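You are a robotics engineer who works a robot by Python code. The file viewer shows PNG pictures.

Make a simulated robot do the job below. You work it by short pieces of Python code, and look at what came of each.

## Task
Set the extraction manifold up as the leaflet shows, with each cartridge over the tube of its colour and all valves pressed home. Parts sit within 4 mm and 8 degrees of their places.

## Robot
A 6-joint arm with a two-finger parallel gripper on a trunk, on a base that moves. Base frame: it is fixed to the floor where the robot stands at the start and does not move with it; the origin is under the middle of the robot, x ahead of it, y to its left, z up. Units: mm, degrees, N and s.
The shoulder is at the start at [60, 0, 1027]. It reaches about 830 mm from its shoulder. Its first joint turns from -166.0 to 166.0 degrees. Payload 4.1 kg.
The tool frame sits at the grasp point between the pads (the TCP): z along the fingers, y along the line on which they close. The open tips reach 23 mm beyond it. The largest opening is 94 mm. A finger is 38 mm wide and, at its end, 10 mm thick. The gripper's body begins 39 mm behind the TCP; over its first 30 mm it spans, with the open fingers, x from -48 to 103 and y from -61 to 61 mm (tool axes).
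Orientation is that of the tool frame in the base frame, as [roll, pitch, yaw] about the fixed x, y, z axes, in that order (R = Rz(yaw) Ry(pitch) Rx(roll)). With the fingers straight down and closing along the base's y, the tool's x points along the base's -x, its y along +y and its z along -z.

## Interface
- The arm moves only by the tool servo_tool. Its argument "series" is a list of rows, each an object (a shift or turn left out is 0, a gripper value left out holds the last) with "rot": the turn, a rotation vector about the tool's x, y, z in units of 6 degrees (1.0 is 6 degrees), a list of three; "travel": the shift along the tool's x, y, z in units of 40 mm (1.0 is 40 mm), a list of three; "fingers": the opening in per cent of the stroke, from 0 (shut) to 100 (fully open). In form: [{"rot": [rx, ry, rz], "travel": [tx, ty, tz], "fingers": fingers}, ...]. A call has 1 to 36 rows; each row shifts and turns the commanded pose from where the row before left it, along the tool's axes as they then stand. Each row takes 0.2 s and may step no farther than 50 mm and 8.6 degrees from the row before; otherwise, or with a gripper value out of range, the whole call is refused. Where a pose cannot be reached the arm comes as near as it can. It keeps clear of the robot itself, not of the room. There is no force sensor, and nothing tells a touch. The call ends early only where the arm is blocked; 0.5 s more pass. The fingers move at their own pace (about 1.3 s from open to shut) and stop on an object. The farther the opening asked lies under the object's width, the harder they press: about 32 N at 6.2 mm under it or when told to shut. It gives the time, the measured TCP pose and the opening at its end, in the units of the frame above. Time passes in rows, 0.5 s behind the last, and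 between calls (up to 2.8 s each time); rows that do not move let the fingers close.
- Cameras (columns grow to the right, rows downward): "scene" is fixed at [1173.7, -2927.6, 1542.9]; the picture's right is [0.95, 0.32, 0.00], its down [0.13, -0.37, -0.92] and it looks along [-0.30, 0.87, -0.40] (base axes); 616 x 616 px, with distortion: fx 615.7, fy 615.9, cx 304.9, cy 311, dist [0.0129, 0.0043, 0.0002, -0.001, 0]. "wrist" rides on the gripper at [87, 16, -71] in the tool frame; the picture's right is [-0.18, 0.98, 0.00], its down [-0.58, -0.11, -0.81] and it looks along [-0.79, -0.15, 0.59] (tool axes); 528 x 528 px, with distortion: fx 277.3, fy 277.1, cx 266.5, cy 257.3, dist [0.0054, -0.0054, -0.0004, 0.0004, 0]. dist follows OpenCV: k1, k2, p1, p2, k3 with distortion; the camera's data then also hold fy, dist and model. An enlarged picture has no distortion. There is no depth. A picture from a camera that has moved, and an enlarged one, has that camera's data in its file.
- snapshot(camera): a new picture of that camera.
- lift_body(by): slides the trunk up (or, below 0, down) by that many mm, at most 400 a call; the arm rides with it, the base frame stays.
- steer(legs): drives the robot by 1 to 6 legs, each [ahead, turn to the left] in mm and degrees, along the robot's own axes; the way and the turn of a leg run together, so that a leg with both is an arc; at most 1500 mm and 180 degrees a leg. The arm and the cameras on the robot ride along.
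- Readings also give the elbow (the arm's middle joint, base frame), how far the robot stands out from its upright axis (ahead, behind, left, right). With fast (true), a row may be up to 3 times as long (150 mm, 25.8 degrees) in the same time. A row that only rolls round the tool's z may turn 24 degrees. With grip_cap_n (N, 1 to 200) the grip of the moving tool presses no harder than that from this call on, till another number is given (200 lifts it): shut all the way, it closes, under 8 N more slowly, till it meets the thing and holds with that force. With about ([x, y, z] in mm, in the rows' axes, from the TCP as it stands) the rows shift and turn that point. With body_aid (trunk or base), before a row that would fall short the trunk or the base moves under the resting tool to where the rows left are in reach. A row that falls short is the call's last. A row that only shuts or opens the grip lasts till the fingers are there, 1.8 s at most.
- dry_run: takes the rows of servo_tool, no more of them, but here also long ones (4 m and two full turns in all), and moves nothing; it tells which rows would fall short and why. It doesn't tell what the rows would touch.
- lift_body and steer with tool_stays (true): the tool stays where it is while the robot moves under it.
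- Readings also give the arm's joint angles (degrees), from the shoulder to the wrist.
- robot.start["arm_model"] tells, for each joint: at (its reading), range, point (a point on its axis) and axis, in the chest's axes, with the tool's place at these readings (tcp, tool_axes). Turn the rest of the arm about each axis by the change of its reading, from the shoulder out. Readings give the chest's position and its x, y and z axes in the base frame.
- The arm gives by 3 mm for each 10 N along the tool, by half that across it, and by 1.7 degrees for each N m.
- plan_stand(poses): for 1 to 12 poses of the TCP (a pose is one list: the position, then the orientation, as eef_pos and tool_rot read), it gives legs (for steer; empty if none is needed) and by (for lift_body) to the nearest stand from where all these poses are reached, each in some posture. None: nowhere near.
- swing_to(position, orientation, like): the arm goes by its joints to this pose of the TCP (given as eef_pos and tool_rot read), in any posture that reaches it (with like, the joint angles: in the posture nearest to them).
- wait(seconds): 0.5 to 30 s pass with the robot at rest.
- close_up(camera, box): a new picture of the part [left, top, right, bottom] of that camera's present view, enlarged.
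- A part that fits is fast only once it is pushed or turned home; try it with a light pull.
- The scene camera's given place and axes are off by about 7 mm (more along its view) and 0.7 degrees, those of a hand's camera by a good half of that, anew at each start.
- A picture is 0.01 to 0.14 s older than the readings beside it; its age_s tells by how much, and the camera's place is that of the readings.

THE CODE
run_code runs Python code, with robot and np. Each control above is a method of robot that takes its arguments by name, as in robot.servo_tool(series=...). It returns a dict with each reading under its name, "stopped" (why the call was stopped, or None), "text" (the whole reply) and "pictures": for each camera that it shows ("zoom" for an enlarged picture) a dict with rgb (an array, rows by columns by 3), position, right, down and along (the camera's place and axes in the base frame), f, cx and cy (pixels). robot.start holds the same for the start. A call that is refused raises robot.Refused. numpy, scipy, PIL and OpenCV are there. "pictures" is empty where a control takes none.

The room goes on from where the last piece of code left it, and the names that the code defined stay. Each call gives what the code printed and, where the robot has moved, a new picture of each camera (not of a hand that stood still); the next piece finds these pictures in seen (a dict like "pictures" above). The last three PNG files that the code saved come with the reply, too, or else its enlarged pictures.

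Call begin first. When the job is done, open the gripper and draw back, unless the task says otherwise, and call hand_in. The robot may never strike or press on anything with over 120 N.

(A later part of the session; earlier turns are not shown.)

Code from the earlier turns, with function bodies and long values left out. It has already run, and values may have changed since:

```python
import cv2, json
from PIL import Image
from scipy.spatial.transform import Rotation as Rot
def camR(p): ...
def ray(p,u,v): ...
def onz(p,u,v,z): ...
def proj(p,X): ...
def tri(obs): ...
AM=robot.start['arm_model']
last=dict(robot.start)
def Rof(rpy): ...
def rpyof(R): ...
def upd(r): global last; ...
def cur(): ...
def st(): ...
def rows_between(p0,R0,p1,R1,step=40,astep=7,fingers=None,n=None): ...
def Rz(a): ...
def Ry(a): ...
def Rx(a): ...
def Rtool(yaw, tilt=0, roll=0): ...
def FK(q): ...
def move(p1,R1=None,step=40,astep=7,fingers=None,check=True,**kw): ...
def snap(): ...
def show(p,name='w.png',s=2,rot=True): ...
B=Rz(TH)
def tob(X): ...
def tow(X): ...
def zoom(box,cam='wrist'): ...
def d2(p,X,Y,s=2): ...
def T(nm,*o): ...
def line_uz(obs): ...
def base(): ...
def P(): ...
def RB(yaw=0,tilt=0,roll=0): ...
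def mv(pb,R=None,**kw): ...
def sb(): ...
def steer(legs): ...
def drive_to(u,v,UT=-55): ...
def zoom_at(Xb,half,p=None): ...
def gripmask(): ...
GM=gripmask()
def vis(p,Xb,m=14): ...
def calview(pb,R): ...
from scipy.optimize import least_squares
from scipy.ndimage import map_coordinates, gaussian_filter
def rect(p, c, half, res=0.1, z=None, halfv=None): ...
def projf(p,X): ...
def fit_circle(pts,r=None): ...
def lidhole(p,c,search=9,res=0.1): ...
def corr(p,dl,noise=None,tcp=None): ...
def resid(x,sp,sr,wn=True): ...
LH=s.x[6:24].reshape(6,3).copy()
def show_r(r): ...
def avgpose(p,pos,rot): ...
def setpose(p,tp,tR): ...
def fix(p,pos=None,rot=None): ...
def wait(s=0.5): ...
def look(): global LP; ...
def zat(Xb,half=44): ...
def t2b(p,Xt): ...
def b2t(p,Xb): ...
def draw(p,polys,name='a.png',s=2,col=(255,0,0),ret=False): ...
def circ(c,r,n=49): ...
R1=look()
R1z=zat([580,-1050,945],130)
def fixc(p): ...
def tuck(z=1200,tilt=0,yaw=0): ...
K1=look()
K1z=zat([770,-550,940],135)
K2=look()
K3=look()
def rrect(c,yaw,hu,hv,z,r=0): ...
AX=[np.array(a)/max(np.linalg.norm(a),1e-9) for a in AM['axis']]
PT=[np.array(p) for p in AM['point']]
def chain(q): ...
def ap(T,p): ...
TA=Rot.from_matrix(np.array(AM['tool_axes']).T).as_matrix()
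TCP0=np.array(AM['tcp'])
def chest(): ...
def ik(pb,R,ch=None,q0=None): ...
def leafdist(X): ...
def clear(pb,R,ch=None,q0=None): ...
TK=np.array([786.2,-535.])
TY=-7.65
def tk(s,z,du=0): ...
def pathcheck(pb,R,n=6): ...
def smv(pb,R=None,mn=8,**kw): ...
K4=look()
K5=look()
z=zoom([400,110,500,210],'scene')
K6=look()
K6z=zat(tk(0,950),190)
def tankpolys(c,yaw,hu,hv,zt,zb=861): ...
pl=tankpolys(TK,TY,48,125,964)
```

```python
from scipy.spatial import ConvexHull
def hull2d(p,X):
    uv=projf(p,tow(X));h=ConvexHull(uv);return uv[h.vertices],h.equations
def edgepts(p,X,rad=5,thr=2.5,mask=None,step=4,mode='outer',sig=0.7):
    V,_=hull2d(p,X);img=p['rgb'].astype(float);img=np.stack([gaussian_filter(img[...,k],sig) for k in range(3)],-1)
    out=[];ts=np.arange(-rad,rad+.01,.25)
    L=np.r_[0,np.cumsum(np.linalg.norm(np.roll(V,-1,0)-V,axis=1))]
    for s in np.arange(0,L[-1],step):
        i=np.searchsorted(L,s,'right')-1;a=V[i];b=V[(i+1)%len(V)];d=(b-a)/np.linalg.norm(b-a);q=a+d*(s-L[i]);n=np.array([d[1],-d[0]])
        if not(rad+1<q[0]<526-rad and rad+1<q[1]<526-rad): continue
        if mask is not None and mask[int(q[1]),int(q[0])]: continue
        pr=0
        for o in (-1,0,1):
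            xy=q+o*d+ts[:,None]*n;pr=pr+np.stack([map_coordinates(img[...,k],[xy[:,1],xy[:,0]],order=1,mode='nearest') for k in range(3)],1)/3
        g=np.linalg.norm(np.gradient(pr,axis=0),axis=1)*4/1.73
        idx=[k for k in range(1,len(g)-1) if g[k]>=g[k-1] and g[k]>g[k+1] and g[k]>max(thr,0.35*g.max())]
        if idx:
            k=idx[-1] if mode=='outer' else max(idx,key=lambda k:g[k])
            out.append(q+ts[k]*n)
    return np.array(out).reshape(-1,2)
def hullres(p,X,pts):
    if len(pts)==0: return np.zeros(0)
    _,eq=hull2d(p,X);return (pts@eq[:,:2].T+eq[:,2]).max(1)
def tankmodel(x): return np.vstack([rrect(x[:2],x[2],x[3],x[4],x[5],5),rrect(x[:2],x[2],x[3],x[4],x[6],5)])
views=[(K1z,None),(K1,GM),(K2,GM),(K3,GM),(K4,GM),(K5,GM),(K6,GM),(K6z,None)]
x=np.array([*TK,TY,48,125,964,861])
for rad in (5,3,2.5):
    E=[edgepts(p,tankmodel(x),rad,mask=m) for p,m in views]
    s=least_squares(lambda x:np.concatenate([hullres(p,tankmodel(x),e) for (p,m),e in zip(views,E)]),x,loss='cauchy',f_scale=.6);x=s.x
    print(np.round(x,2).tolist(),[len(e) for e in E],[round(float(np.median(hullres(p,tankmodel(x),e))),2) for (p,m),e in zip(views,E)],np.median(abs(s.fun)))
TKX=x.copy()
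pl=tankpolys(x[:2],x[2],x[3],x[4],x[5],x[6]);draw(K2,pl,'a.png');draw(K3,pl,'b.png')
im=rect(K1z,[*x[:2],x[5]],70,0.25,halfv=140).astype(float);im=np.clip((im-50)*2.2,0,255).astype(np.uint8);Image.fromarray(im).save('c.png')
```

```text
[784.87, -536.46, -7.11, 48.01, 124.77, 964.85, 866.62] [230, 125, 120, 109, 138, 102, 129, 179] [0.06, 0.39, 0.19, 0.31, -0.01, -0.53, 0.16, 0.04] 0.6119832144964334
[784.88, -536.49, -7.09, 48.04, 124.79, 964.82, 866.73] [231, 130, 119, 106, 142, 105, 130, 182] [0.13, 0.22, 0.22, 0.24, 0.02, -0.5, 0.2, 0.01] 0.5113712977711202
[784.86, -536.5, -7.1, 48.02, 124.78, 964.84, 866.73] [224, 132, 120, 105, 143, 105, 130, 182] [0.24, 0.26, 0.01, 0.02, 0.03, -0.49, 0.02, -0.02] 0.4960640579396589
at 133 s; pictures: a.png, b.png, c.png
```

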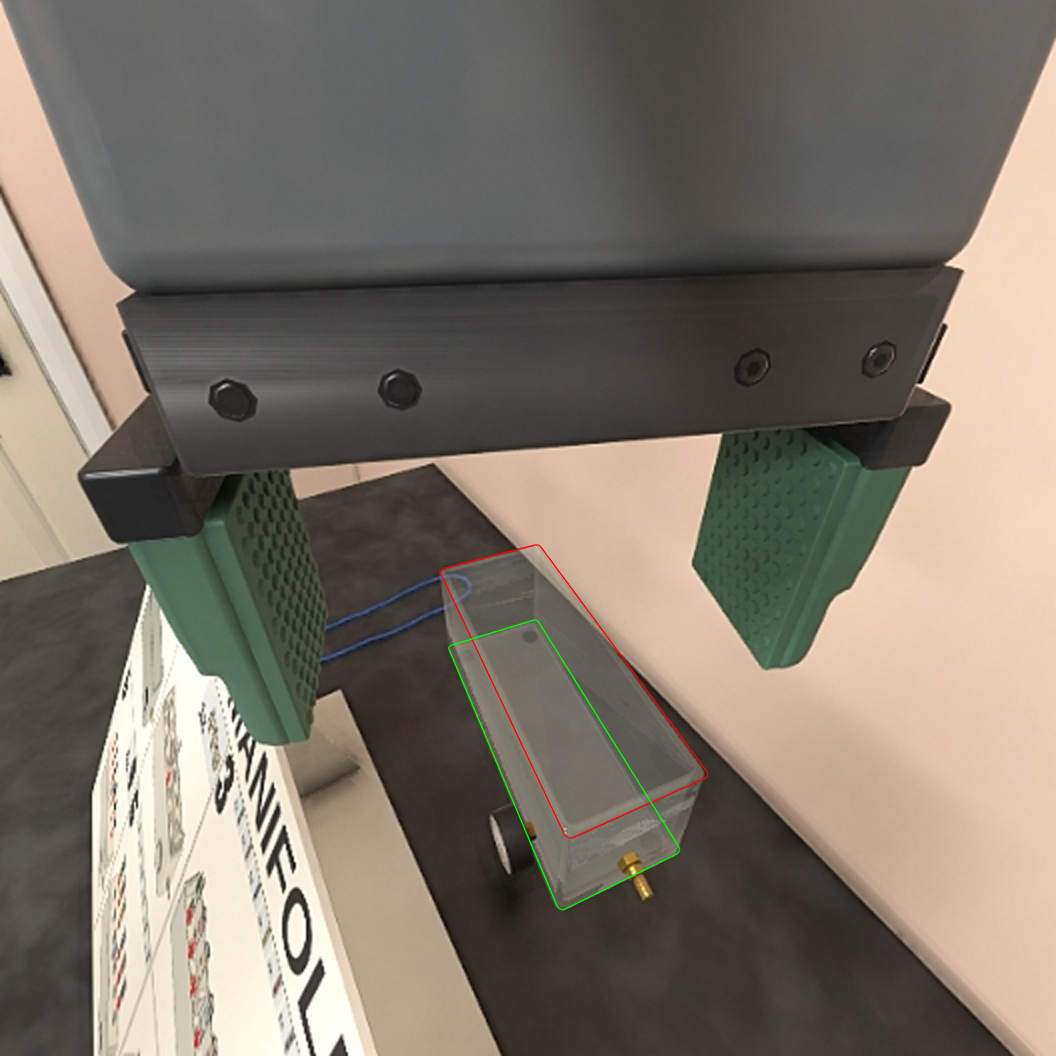

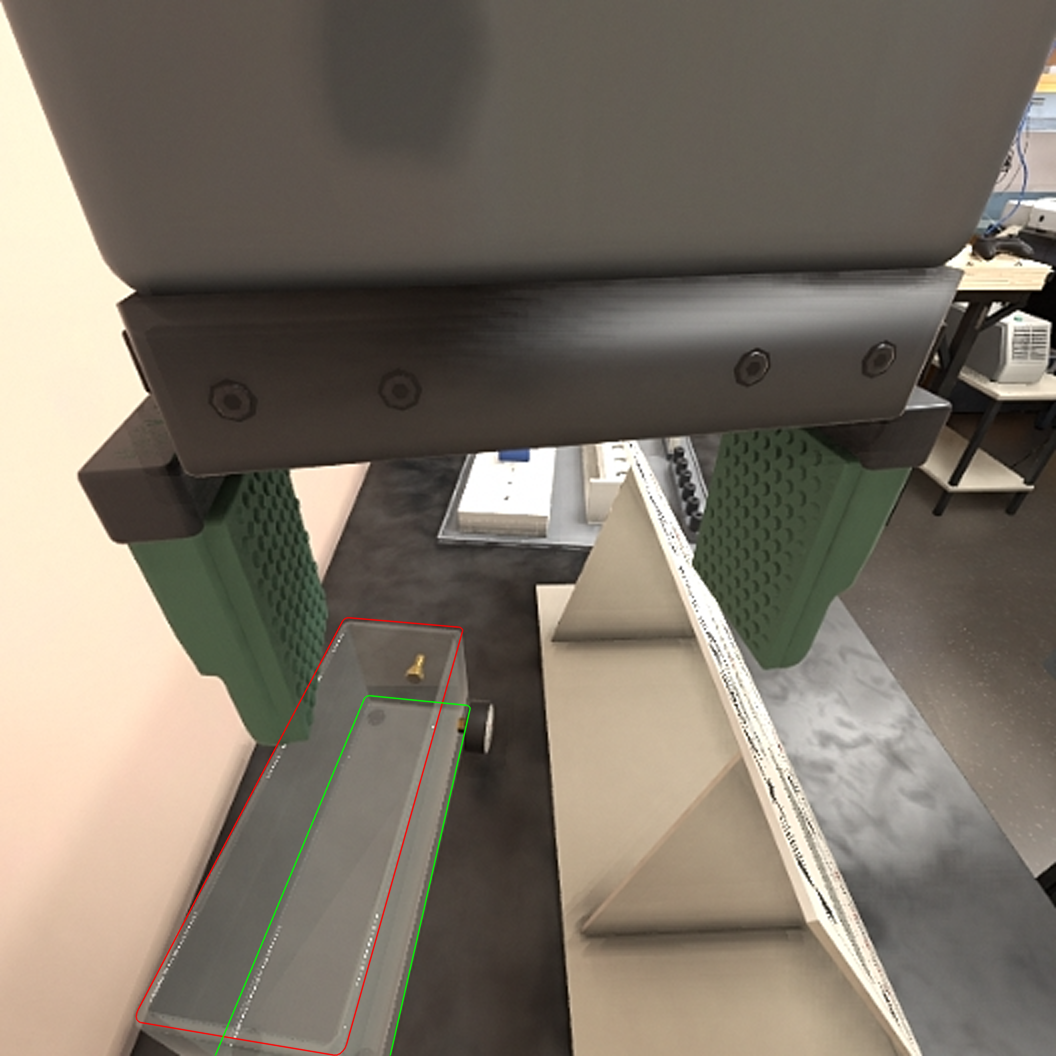

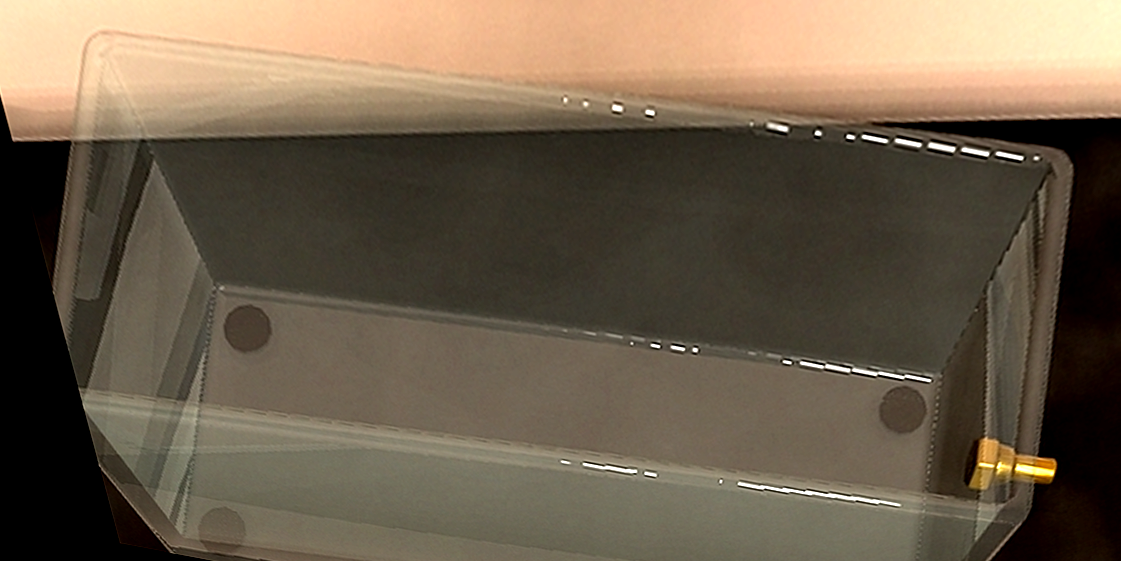

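```python
TK=TKX[:2].copy();TY=float(TKX[2]);TILT=20
def fitcirc(p,c,r,tols=(2.,.8,.4),sign=0,res=0.08,fixr=False,thr=0.5,angs=None,pick='max',chan=None):
    c=np.array(c,float);half=r+tols[0]+3
    im=rect(p,c,half,res);g=im.astype(float).mean(2) if chan is None else im.astype(float)@np.array(chan,float)
    g=gaussian_filter(g,1.2)
    cc=np.array([half,half]);R=r
    an=np.radians(np.arange(0,360,4.) if angs is None else angs)
    for tol in tols:
        rr=np.arange(R-tol-.1,R+tol+.1,0.03);pts=[]
        for a in an:
            d=np.array([np.cos(a),np.sin(a)]);xy=(cc+rr[:,None]*d)/res
            pr=map_coordinates(g,xy.T,order=1,mode='nearest');dg=np.gradient(pr)/0.03*0.1
            dg=abs(dg) if sign==0 else sign*dg
            idx=[q for q in range(1,len(dg)-1) if dg[q]>=dg[q-1] and dg[q]>dg[q+1] and dg[q]>thr]
            if idx:
                q=max(idx,key=lambda q:dg[q]) if (pick=='max' or tol!=tols[0]) else idx[-1]
                pts.append(cc+rr[q]*d)
        pts=np.array(pts)
        if len(pts)<10: return None,None,9,im
        f=lambda x:np.linalg.norm(pts-x[:2],axis=1)-(r if fixr else x[2])
        s=least_squares(f,[*cc,R],loss='cauchy',f_scale=0.08);cc=s.x[:2];R=r if fixr else s.x[2]
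    e=np.median(abs(s.fun))
    cv2.circle(im,(int(cc[1]/res*16),int(cc[0]/res*16)),int(R/res*16),(255,0,0),1,cv2.LINE_AA,4)
    return np.array([c[0]+half-cc[0],c[1]+half-cc[1],c[2]]),R,e,im
def tile(ims,name='a.png',s=260,n=6):
    ims=[cv2.resize(i,(s,s),interpolation=cv2.INTER_AREA) for i in ims]
    while len(ims)%n: ims.append(np.zeros((s,s,3),np.uint8))
    Image.fromarray(np.vstack([np.hstack(ims[i:i+n]) for i in range(0,len(ims),n)])).save(name)
SS=np.array([96,60,24,-24,-60,-96.])
def row(c,yaw,z): return np.array([np.r_[np.array(c[:2])+Rz(yaw)[:2,:2]@[0,s],z] for s in SS])
RK=np.array([540,-1046.2]);RY=-4.15
smv([690,-535,1230],RB(TY,TILT));smv([520,-900,1220]);smv([530,-1046,1150],RB(RY,TILT));smv([530,-1046,1030]);wait();sb()
R2=look();show(R2,'b.png')
ims=[];Z2=[]
for h in row(RK,RY,931):
    z=zat(h,60);Z2.append(z);c,R,e,im=fitcirc(z,h,11,sign=1,pick='outer');ims.append(im);print(c,R,e)
tile(ims)
```

```text
t 139.7 P [  528.7 -1046.5  1028.9] zaxis [ 19.7  -1.4 -53.8] yaxis [ 4.2 57.1  0. ] grip 94.1 q [53.6, 55.7, 0.0, 58.6, 18.9, 53.6, -58.7] base [  48.5 -561.2    0.4] chestz 1154.9
[ 548.6 -951.4  931. ] 10.614923287218645 0.04944415975906846
[ 546.4 -987.7  931. ] 10.64553433505437 0.036381106040330735
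[  541.7 -1021.8   931. ] 10.87374254702985 0.1486611321908029
[  538.7 -1071.5   931. ] 11.230676952678266 0.1744540168714428
[  536.5 -1107.3   931. ] 11.208278485318345 0.11120821070755049
[  533.5 -1142.6   931. ] 11.434795417290358 0.27550224144442126
at 140 s; pictures: scene, wrist, b.png, a.png
```

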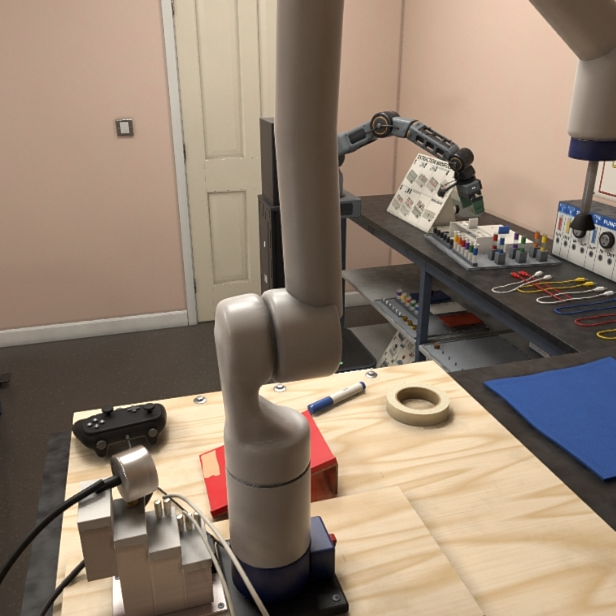

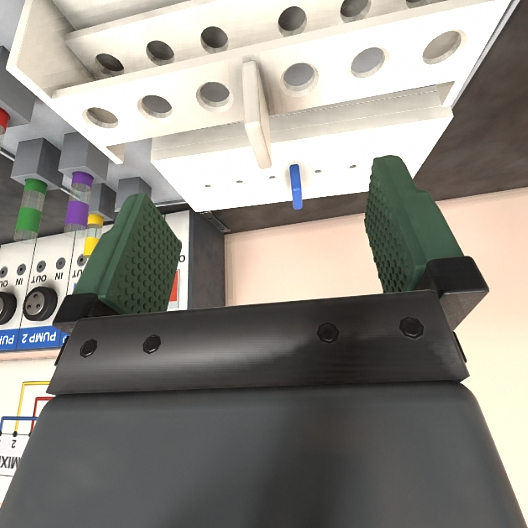

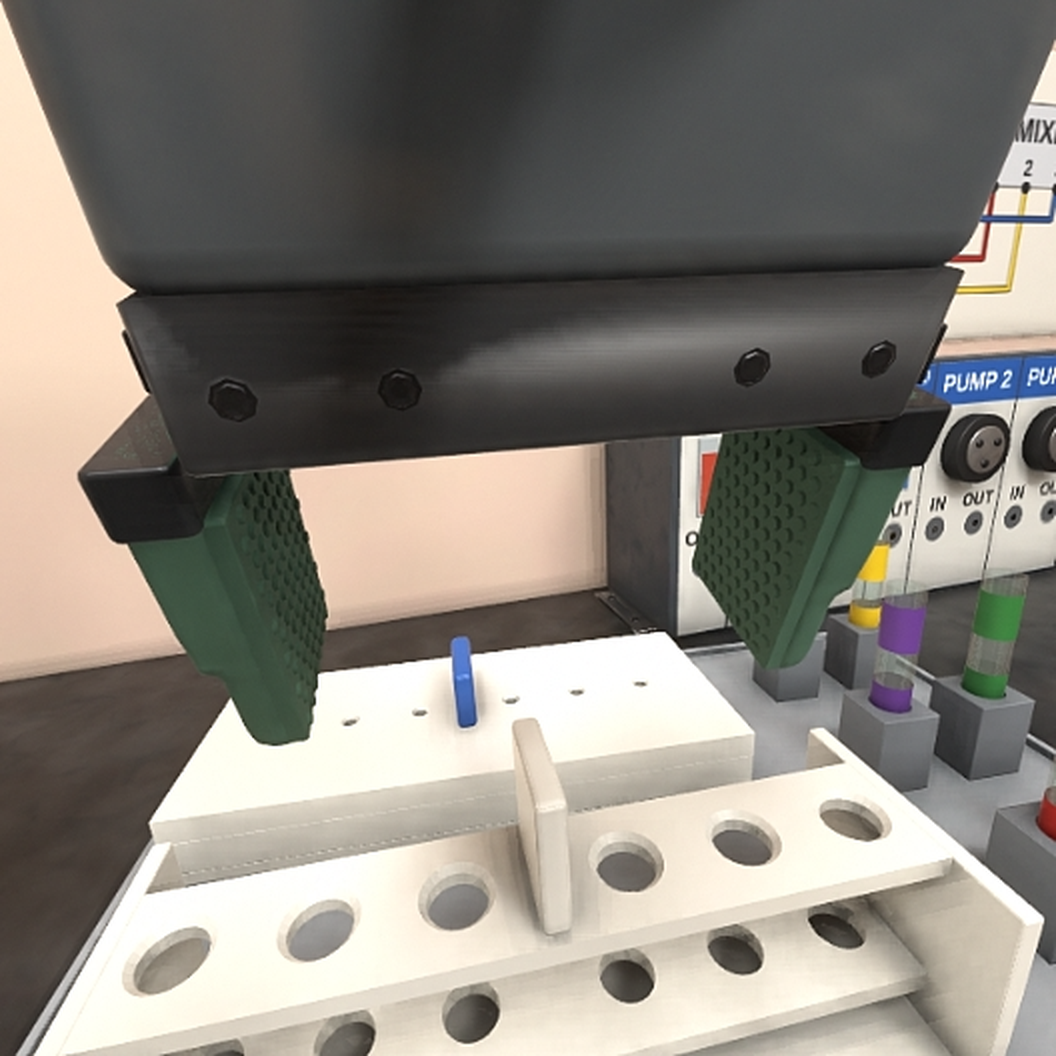

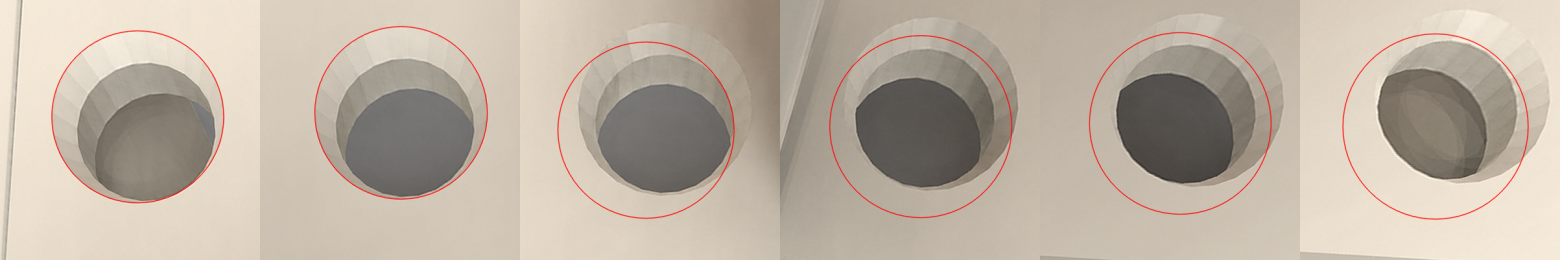

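```python
ims=[]
for i in range(1,6):
    z=zat(LH[i]);c,R,e,im=fitcirc(z,LH[i],4.8,tols=(3.,1.,.4),sign=1,pick='outer');ims.append(im);print(i,c-LH[i],round(R,2),round(e,3))
tile(ims,'b.png',n=5)
ims=[];H2=[]
for z,h in zip(Z2,row(RK+[2.3,-2.2],RY-.4,931)):
    c,R,e,im=fitcirc(z,h,10.6,tols=(1.3,.6,.3),sign=0,pick='outer',thr=0.3);ims.append(im);print(c,round(R,2),round(e,3));H2.append(c)
tile(ims)
print(np.linalg.norm(np.diff(H2,axis=0),axis=1))
```

```text
1 [ 0.5 -0.5  0. ] 4.74 0.024
2 [ 0.6 -0.6  0. ] 4.74 0.025
3 [ 0.7 -1.6  0. ] 5.52 0.178
4 [ 0.9 -1.   0. ] 4.78 0.02
5 [ 1.2 -1.2  0. ] 4.8 0.025
[ 549.8 -952.5  931. ] 11.57 0.134
[ 546.8 -988.2  931. ] 11.14 0.095
[  544.2 -1024.9   931. ] 11.4 0.121
[  540.2 -1072.5   931. ] 11.76 0.135
[  538.1 -1108.3   931. ] 11.85 0.13
[  534.7 -1144.    931. ] 11.58 0.124
[35.8 36.9 47.7 35.9 35.8]
at 140 s; pictures: b.png, a.png
```

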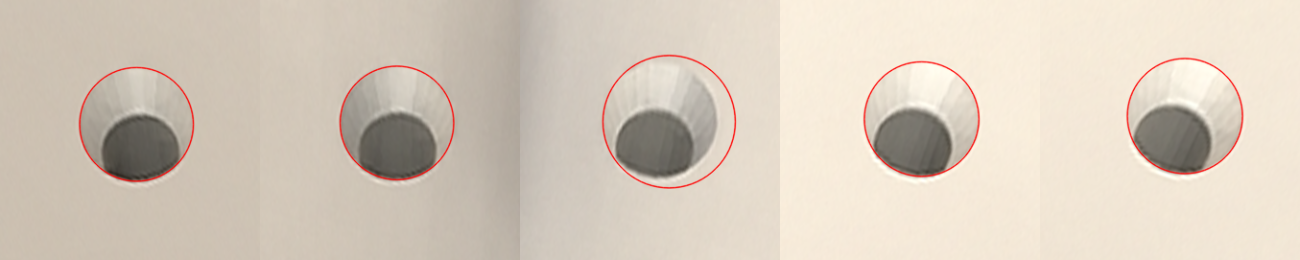

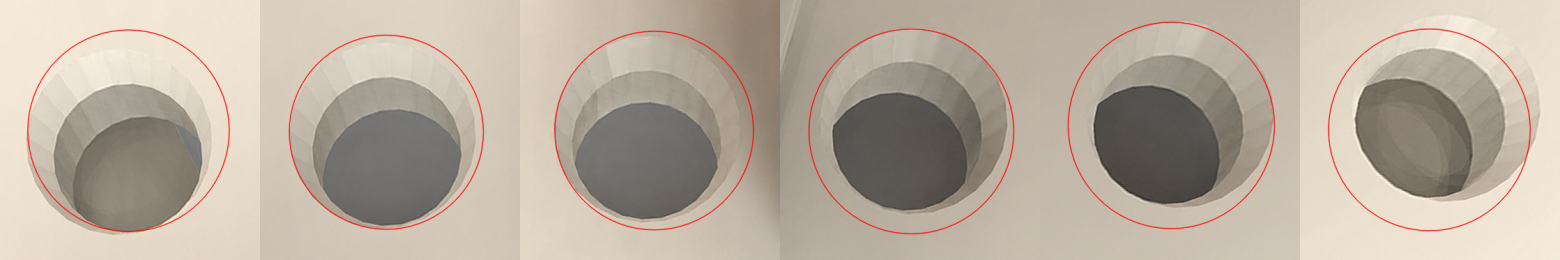

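```python
def hough(p,c,r,search=3.,res=0.08,cap=1.5,sign=0,angs=None,chan=None,free=True,tol=.3):
    c=np.array(c,float);half=r+search+1.5
    im=rect(p,c,half,res);g=im.astype(float).mean(2) if chan is None else im.astype(float)@np.array(chan,float)
    g=gaussian_filter(g,1.5);gi,gj=np.gradient(g);gi*=0.1/res;gj*=0.1/res
    an=np.radians(np.arange(0,360,4.) if angs is None else angs)
    k=int(search/res);c0=int(round(half/res));S=np.zeros((2*k+1,2*k+1))
    for a in an:
        i=int(round(c0+r/res*np.cos(a)));j=int(round(c0+r/res*np.sin(a)))
        A=gi[i-k:i+k+1,j-k:j+k+1];Bq=gj[i-k:i+k+1,j-k:j+k+1]
        n=A*np.cos(a)+Bq*np.sin(a);t=abs(-A*np.sin(a)+Bq*np.cos(a))
        n=abs(n) if sign==0 else sign*n
        S+=np.clip(n-2*t,0,cap)
    i,j=np.unravel_index(np.argmax(S),S.shape)
    c1=np.array([c[0]+half-(c0+i-k)*res,c[1]+half-(c0+j-k)*res,c[2]])
    cc,R,e,im=fitcirc(p,c1,r,tols=(tol,tol*.7),sign=sign,res=res,thr=0.4,angs=angs,chan=chan,fixr=not free)
    return (c1 if cc is None else cc),R,e,im,S.max()/len(an)/cap
def fitrow(obs,x0,free_tilt=False,ss=None):
    # obs: (picture, index, bench point on the rectifying plane)
    ss=SS if ss is None else ss
    uv=[projf(p,tow(c))[0] for p,i,c in obs]
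    def pts(x): return np.array([[x[0],x[1],x[2]]+Rz(x[3])@Rx(x[4] if free_tilt else 0)@[0,s,0] for s in ss])
    def f(x):
        X=pts(x);return np.concatenate([(projf(p,tow(X[i]))[0]-q)*np.linalg.norm(tow(X[i])-p['position'])/p['f'] for (p,i,c),q in zip(obs,uv)])
    s=least_squares(f,list(x0)+([0] if free_tilt else []),loss='soft_l1',f_scale=0.1)
    return s.x,np.abs(s.fun).max(),pts(s.x)
ims=[];obs=[]
for i,(z,h) in enumerate(zip(Z2,row(RK+[2.3,-2.2],RY-.4,931))):
    c,R,e,im,sc=hough(z,h,10.65);ims.append(im);print(c,round(R,2),round(e,3),round(sc,2));obs.append((z,i,c))
x,e,X=fitrow(obs,[*RK,931,RY]);print(np.round(x,2).tolist(),e)
obs=[]
for i,h in enumerate(row(RK+[1,-1],RY,931)):
    if 1<=i<=4:
        c,R,e,im,sc=hough(R1z,h,10.65);ims.append(im);print(c,round(R,2),round(e,3),round(sc,2));obs.append((R1z,i,c))
x1,e,X=fitrow(obs,[*RK,931,RY]);print(np.round(x1,2).tolist(),e)
tile(ims)
```

```text
[ 548.6 -951.4  931. ] 10.62 0.04 0.89
[ 546.4 -987.7  931. ] 10.65 0.024 0.87
[  544.3 -1024.1   931. ] 10.66 0.026 0.86
[  541.5 -1072.7   931. ] 10.68 0.039 0.93
[  539.4 -1109.3   931. ] 10.69 0.037 0.8
[  537.2 -1146.    931. ] 10.71 0.041 0.78
[541.13, -1048.12, 933.0, -3.36] 0.20102385228282416
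[ 545.6 -986.1  931. ] 10.59 0.037 0.96
[  543.5 -1022.3   931. ] 10.6 0.024 0.86
[  540.7 -1070.6   931. ] 10.63 0.031 0.82
[  538.5 -1106.9   931. ] 10.62 0.03 0.86
[541.34, -1046.42, 932.36, -3.37] 0.03342892032146605
at 140 s; pictures: a.png
```

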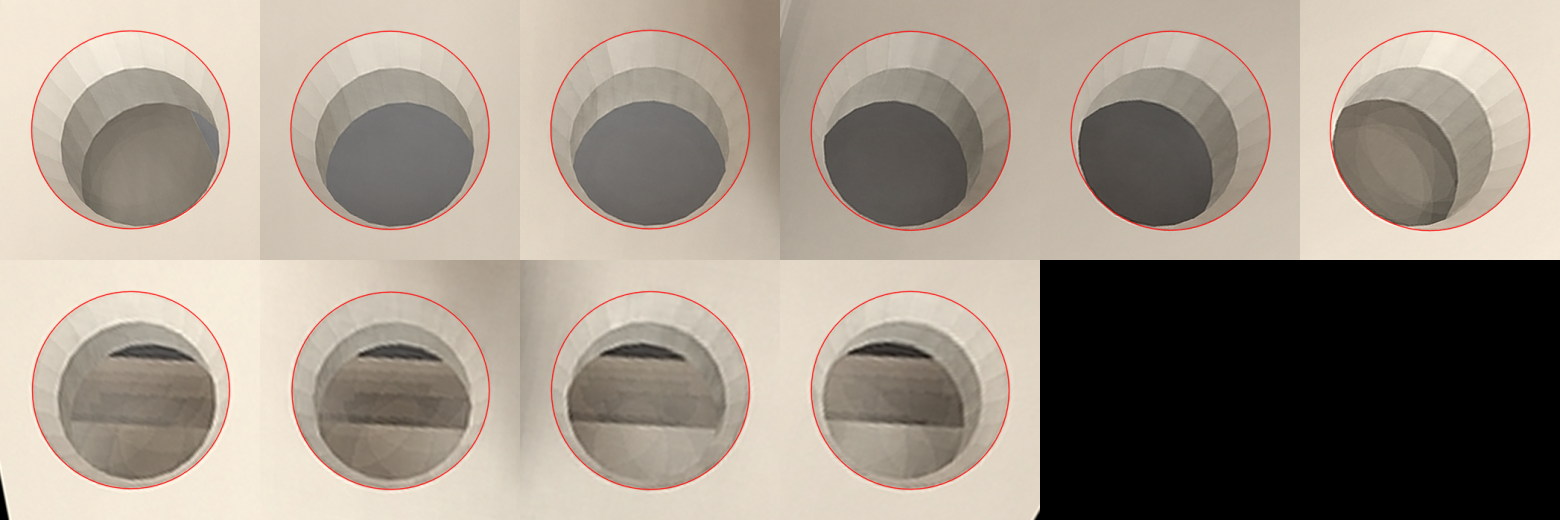

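```python
RK=np.array([541.2,-1047.8]);RY=-3.36
def rackpolys(c,yaw,zt):
    return [rrect(c,yaw,40,115,zt),(rrect(c,yaw,40,115,zt-65),(0,160,0)),(rrect(c,yaw,18,4,zt+40),(0,0,255))]+[circ(h,10.5) for h in row(c,yaw,zt)]
draw(R1,rackpolys([541.34,-1046.42],RY,932.4),'a.png')
def goto(pb,R=None,tol=0.7,atol=0.2,n=3,step=20,**kw):
    R=cur()[1] if R is None else R
    smv(pb,R,step=step,**kw)
    for k in range(n):
        p,Rc=cur();e=np.linalg.norm(tob(p)-pb);a=np.degrees(Rot.from_matrix(Rc.T@R).magnitude())
        if e<tol and a<atol: break
        mv(pb,R,check=False)
    return P()-pb
def grip(mm,n=1,**kw):
    r=upd(robot.servo_tool(series=[{'fingers':float(np.clip(mm/94*100,0,100))}]+[{} for _ in range(n)],**kw));return last['grip_width']
print(grip(36))
G=np.r_[RK+Rz(RY)[:2,:2]@[-4,0],975]
print(goto(G+[0,0,25],RB(RY,TILT)));print(goto(G,RB(RY,TILT)));sb()
p=look();draw(p,rackpolys(RK,RY,932.8),'b.png')
```

```text
35.4
[ 0.5  1.  -1.2]
[-0.6  1.2  0.6]
t 145.8 P [  536.6 -1046.4   975.6] zaxis [ 19.5  -0.9 -53.9] yaxis [ 3.4 57.2  0.3] grip 35.4 q [53.0, 62.1, 0.0, 56.1, 19.8, 50.3, -60.4] base [  48.4 -561.3    0.4] chestz 1154.9
at 146 s; pictures: scene, wrist, a.png, b.png
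```

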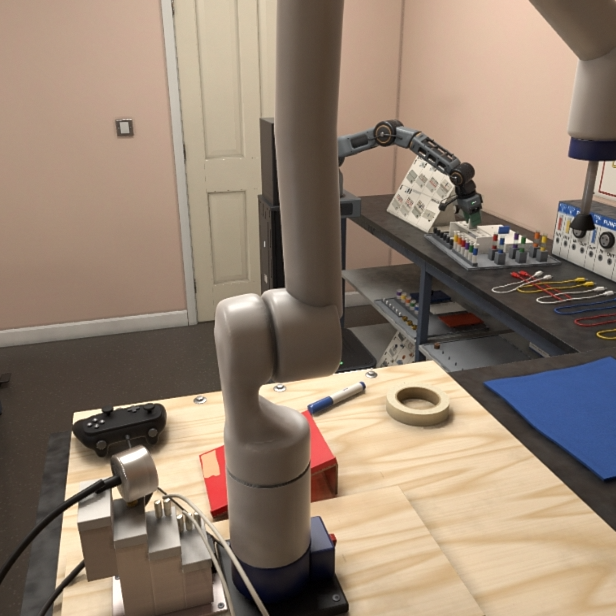

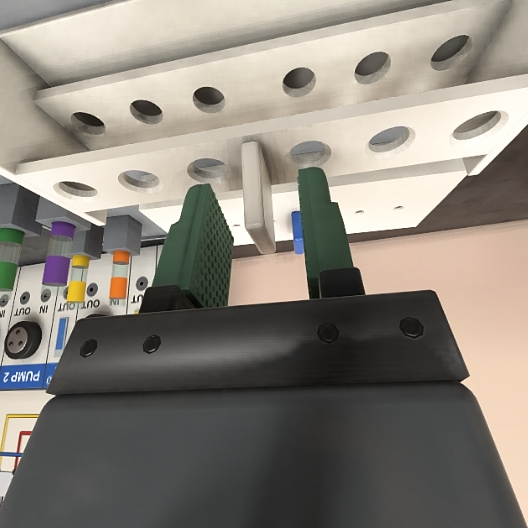

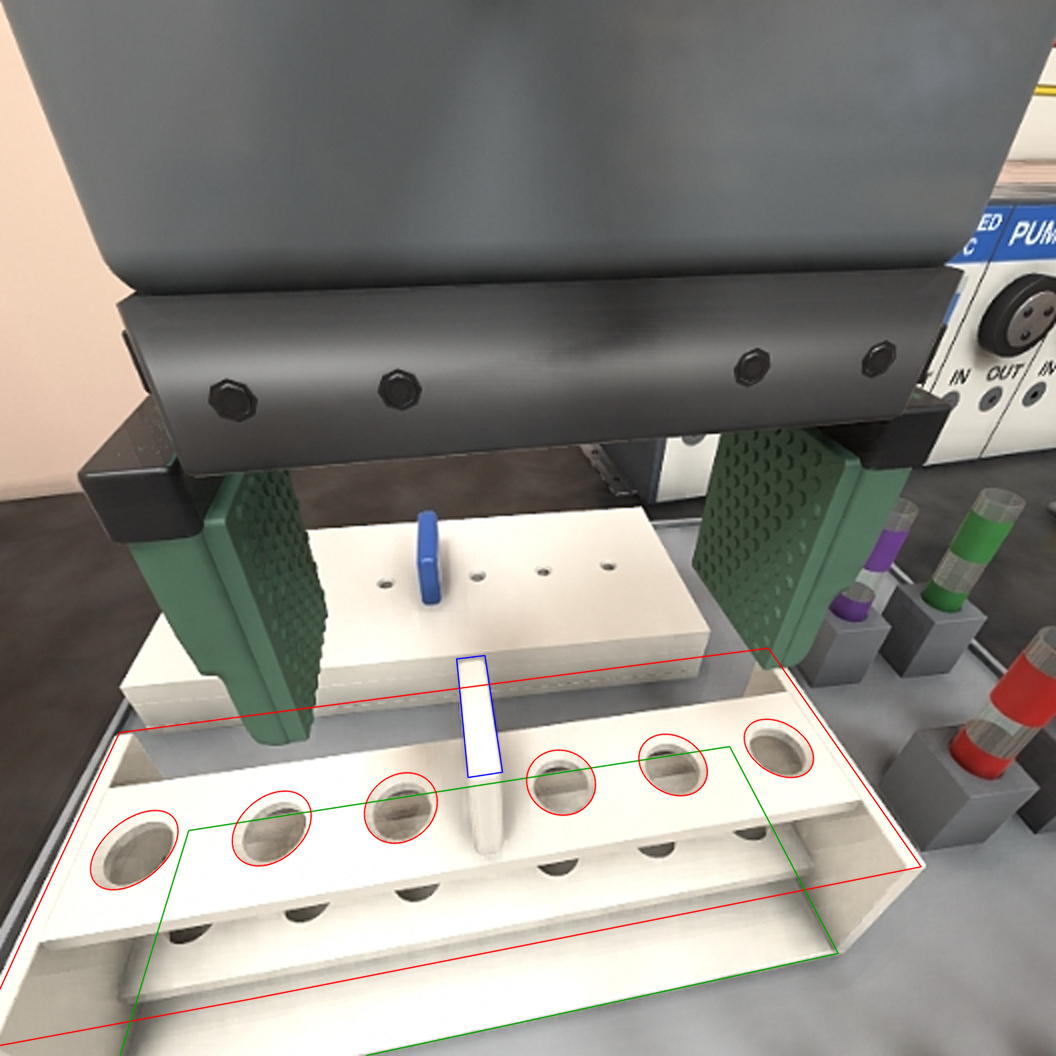

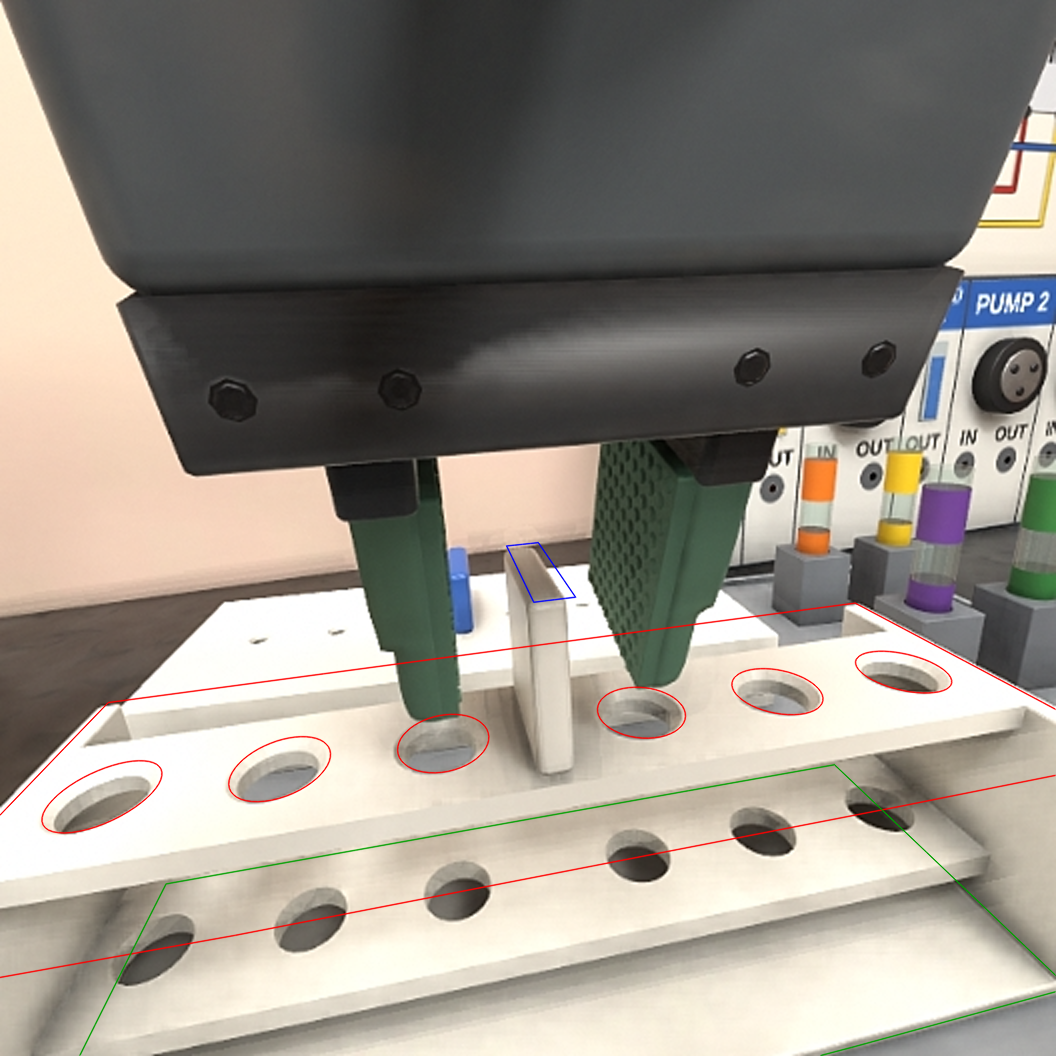

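```python
print(grip(0,2));sb()
def rel(d,step=10,**kw):
    p,R=cur();rows=rows_between(p,R,p+tow(d),R,step);return upd(robot.servo_tool(series=rows,**kw))
rel([0,0,30],5);rel([0,0,50],15);wait();sb()
p=look()
RT0=None
def measure_rack(c0,yaw0,z0,idx=(0,1,4,5),search=3,half=50):
    obs=[];ims=[]
    for i in idx:
        h=row(c0,yaw0,z0)[i];z=zat(h,half);c,R,e,im,sc=hough(z,h,10.5,search);ims.append(im);print(i,c,round(R,2),round(e,3),round(sc,2));obs.append((z,i,c))
    x,e,X=fitrow(obs,[*c0,z0,yaw0]);print('rack',np.round(x,2).tolist(),round(e,2));tile(ims,n=len(ims));return x,obs
dz=P()[2]-975.6
x,obs=measure_rack(RK+(P()[:2]-[536.6,-1046.4]),RY,932.8+dz)
print(b2t(p,x[:3]))
draw(p,rackpolys(x[:2],x[3],x[2]),'b.png')
```

```text
8.1
t 147.4 P [  536.5 -1046.6   975.4] zaxis [ 19.6  -1.  -53.8] yaxis [ 3.4 57.2  0.2] grip 8.1 q [53.0, 62.1, 0.0, 56.2, 19.8, 50.2, -60.4] base [  48.4 -561.1    0.4] chestz 1154.9
t 150.6 P [  536.1 -1046.3  1054.2] zaxis [ 19.6  -0.9 -53.8] yaxis [ 3.5 57.2  0.3] grip 8.1 q [53.1, 55.3, 0.0, 54.9, 17.9, 58.0, -57.3] base [  48.6 -561.4    0.4] chestz 1154.9
0 [ 545.8 -950.  1011.4] 10.49 0.036 0.88
1 [ 544.1 -985.9 1011.4] 10.53 0.029 0.68
4 [  538.4 -1106.3  1011.4] 10.59 0.028 0.91
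5 [  536.6 -1142.6  1011.4] 10.6 0.041 0.78
rack [540.77, -1046.06, 1011.74, -2.77] 0.12
[[ 9.9 -0.4 41.8]]
at 151 s; pictures: scene, wrist, a.png, b.png
```

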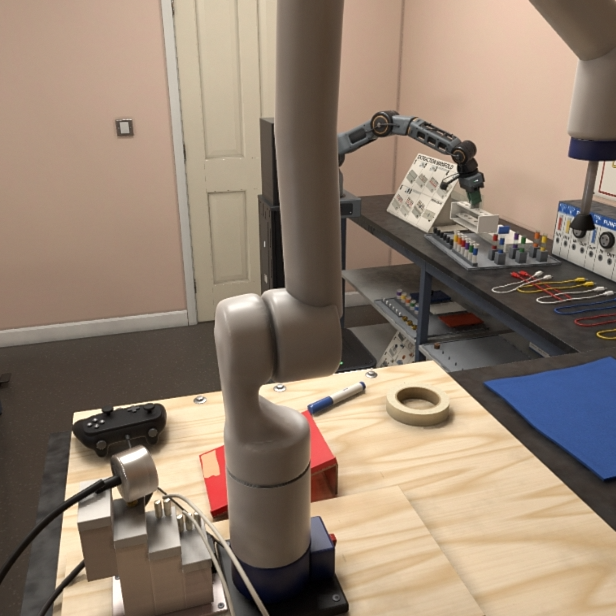

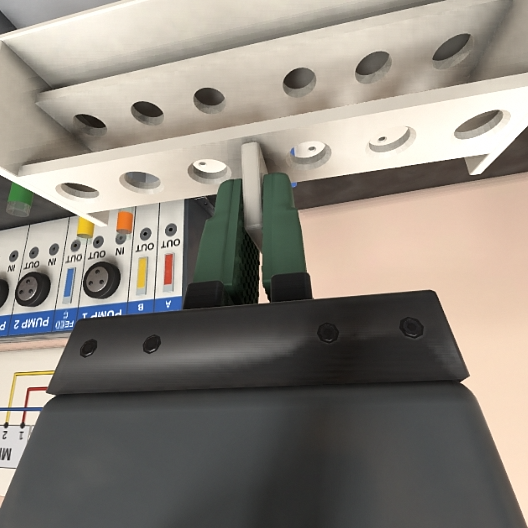

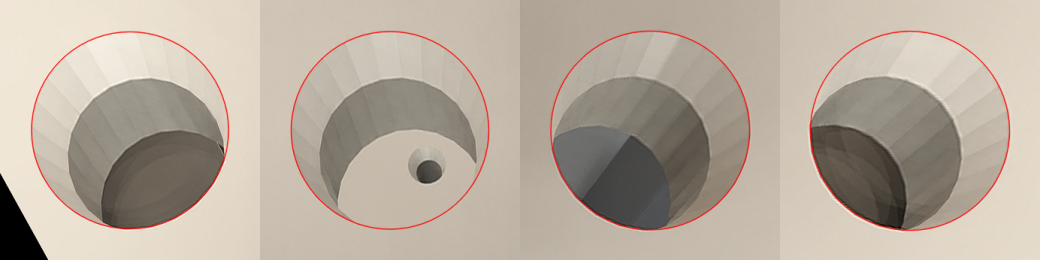

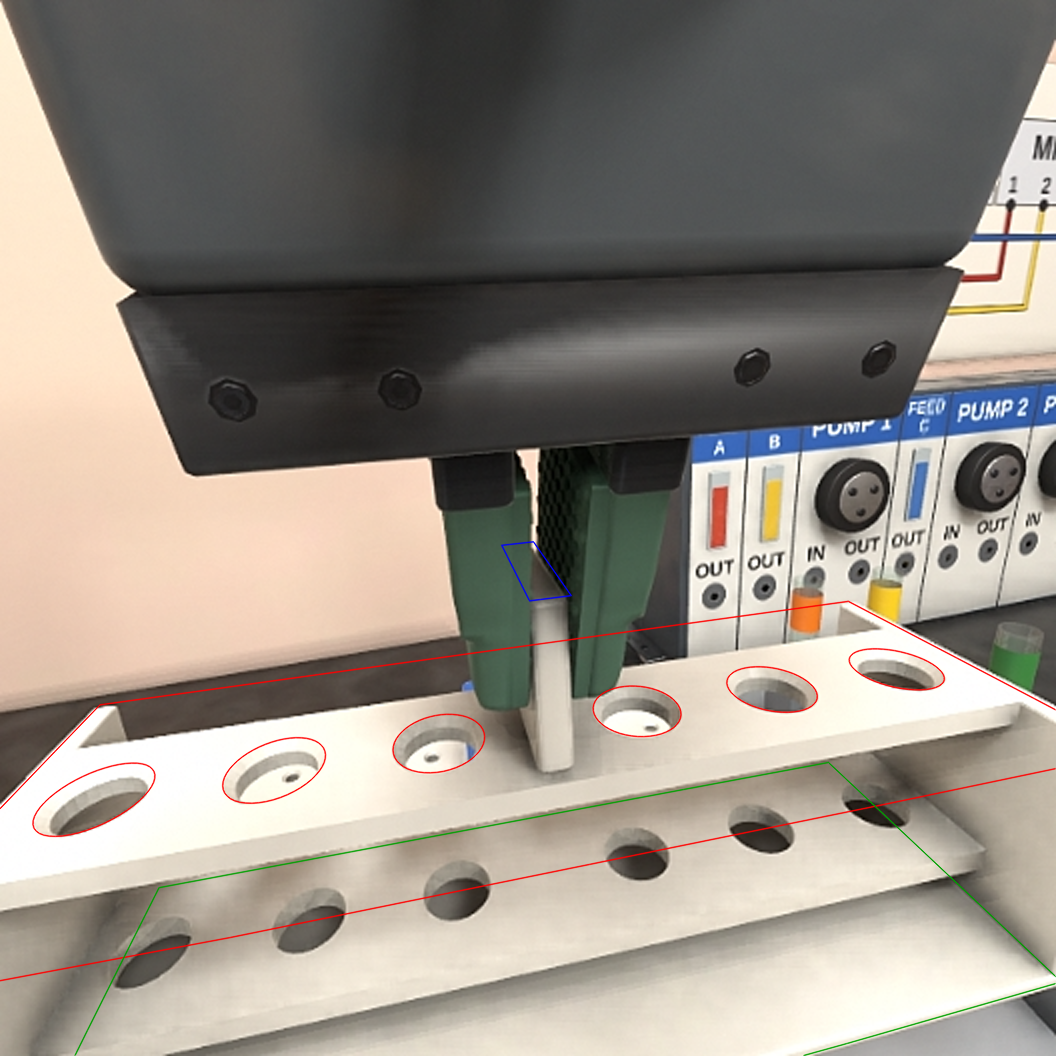

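```python
x5,e,X=fitrow(obs,x,True);print(np.round(x5,2).tolist(),e)
Xt=b2t(p,X);print(np.round(Xt,2).tolist(), np.degrees((Xt[0]-Xt[5])/192).tolist())
RKt=Xt.mean(0)
RKR=(B.T@p['tR']).T@Rz(x5[3])@Rx(x5[4])   # rack axes in tool frame
smv([500,-1046,1270],step=25)
smv([500,-750,1285],RB(-5,TILT),step=25)
smv([690,-536,1270],RB(TY,TILT),step=25);sb()
```

```text
[540.84, -1045.87, 1011.7, -2.95, -0.15] 0.005395923128622645
[[10.85, 95.76, 42.18], [10.49, 59.76, 42.06], [10.13, 23.76, 41.94], [9.65, -24.24, 41.78], [9.29, -60.23, 41.67], [8.93, -96.23, 41.55]] [0.574250176330441, 57.292586453632694, 0.19006367289494155]
t 158.5 P [ 690.6 -536.9 1267. ] zaxis [ 19.3  -2.4 -53.9] yaxis [ 7.2 56.8  0. ] grip 8.1 q [-3.0, 29.5, 0.0, 62.6, -3.9, 68.4, 11.6] base [  48.  -562.7    0.4] chestz 1157.1
at 158 s; pictures: scene, wrist
```

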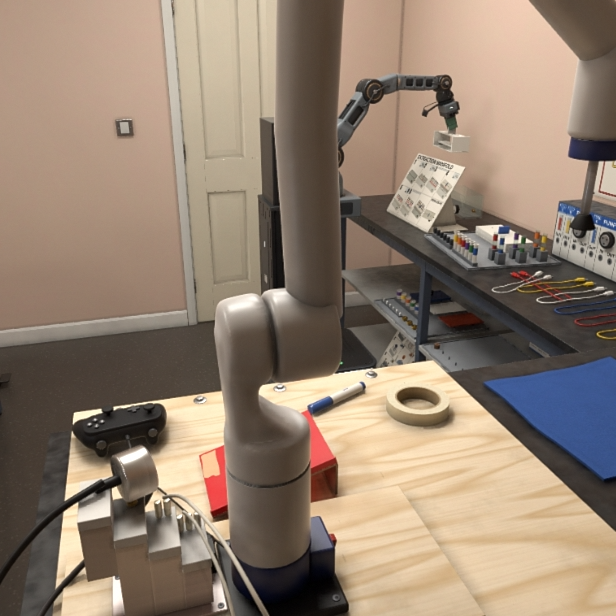

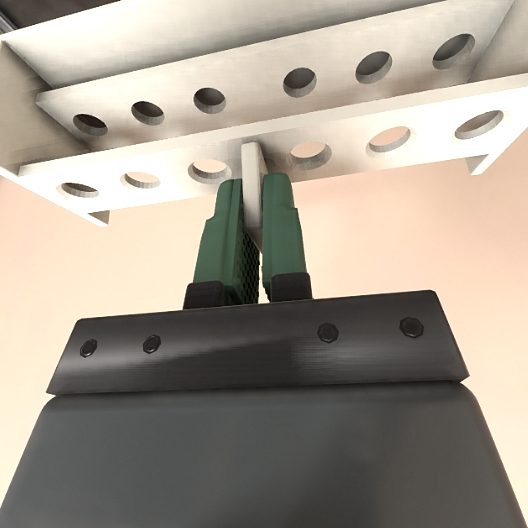

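```python
def tool():
    p=look();return tob(p['tp']),B.T@p['tR']
def relmove(d,rv=(0,0,0),step=10,**kw):
    # d: shift in bench axes; rv: turn (deg) in bench axes
    p,R=cur();R1=Rot.from_rotvec(tow(rv),degrees=True).as_matrix()@R
    return upd(robot.servo_tool(series=rows_between(p,R,p+tow(d),R1,step),**kw))
def settle(pb,Rb,tol=0.6,atol=0.2,n=4,gain=0.8,verbose=True):
    for k in range(n+1):
        p,R=tool();d=np.array(pb)-p;rv=Rot.from_matrix(Rb@R.T).as_rotvec(degrees=True)
        if verbose: print('  err',np.round(-d,2).tolist(),np.round(-rv,2).tolist())
        if (np.linalg.norm(d[:2])<tol and abs(d[2])<2*tol and np.linalg.norm(rv)<atol) or k==n: return d,rv
        relmove(d*gain,rv*gain)
Rr=Rz(TY)@RKR.T
def rack_tcp(z): return np.r_[TK,z]-Rr@RKt
print(rack_tcp(936),clear(rack_tcp(936),B@Rr))
smv([735,-536,1215],B@Rr,step=20);smv(rack_tcp(1110),step=20);smv(rack_tcp(1042),step=15)
settle(rack_tcp(1040),Rr);sb()
p=LP;Xb=t2b(p,RKt)[0];print(Xb)
draw(p,rackpolys(Xb[:2],TY,Xb[2])+[(rrect(TK,TY,48,125,965,5),(255,255,0)),(rrect(TK,TY,43,120,965,1),(255,255,0))],'a.png')
z=zoom([430,160,500,230],'scene');show(z,'c.png',2,False)
```

```text
[ 779.9 -535.9  978.7] {'q': array([-3., 63.,  0., 53., -5., 44., 14.]), 'err': np.float64(0.0), 'fore': 25, 'hand': 58, 'cam': 70}
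  err [-0.11, 0.94, 2.37] [0.19, 0.04, -0.35]
  err [-0.51, -0.21, 2.37] [-0.38, 0.19, 0.21]
  err [-0.06, -0.5, 1.49] [0.05, -0.4, 0.23]
  err [-0.14, -0.63, -1.18] [0.14, 0.23, -0.36]
  err [0.4, 0.7, 0.67] [0.12, 0.11, 0.28]
t 164.4 P [ 780.  -535.2 1082.4] zaxis [ 19.4  -2.  -53.9] yaxis [ 7.3 56.8  0.5] grip 8.1 q [-2.6, 55.6, 0.0, 49.8, -3.7, 55.1, 11.9] base [  48.2 -562.5    0.4] chestz 1157.1
[ 785.2 -535.7 1040.7]
at 164 s; pictures: scene, wrist, a.png, c.png
```

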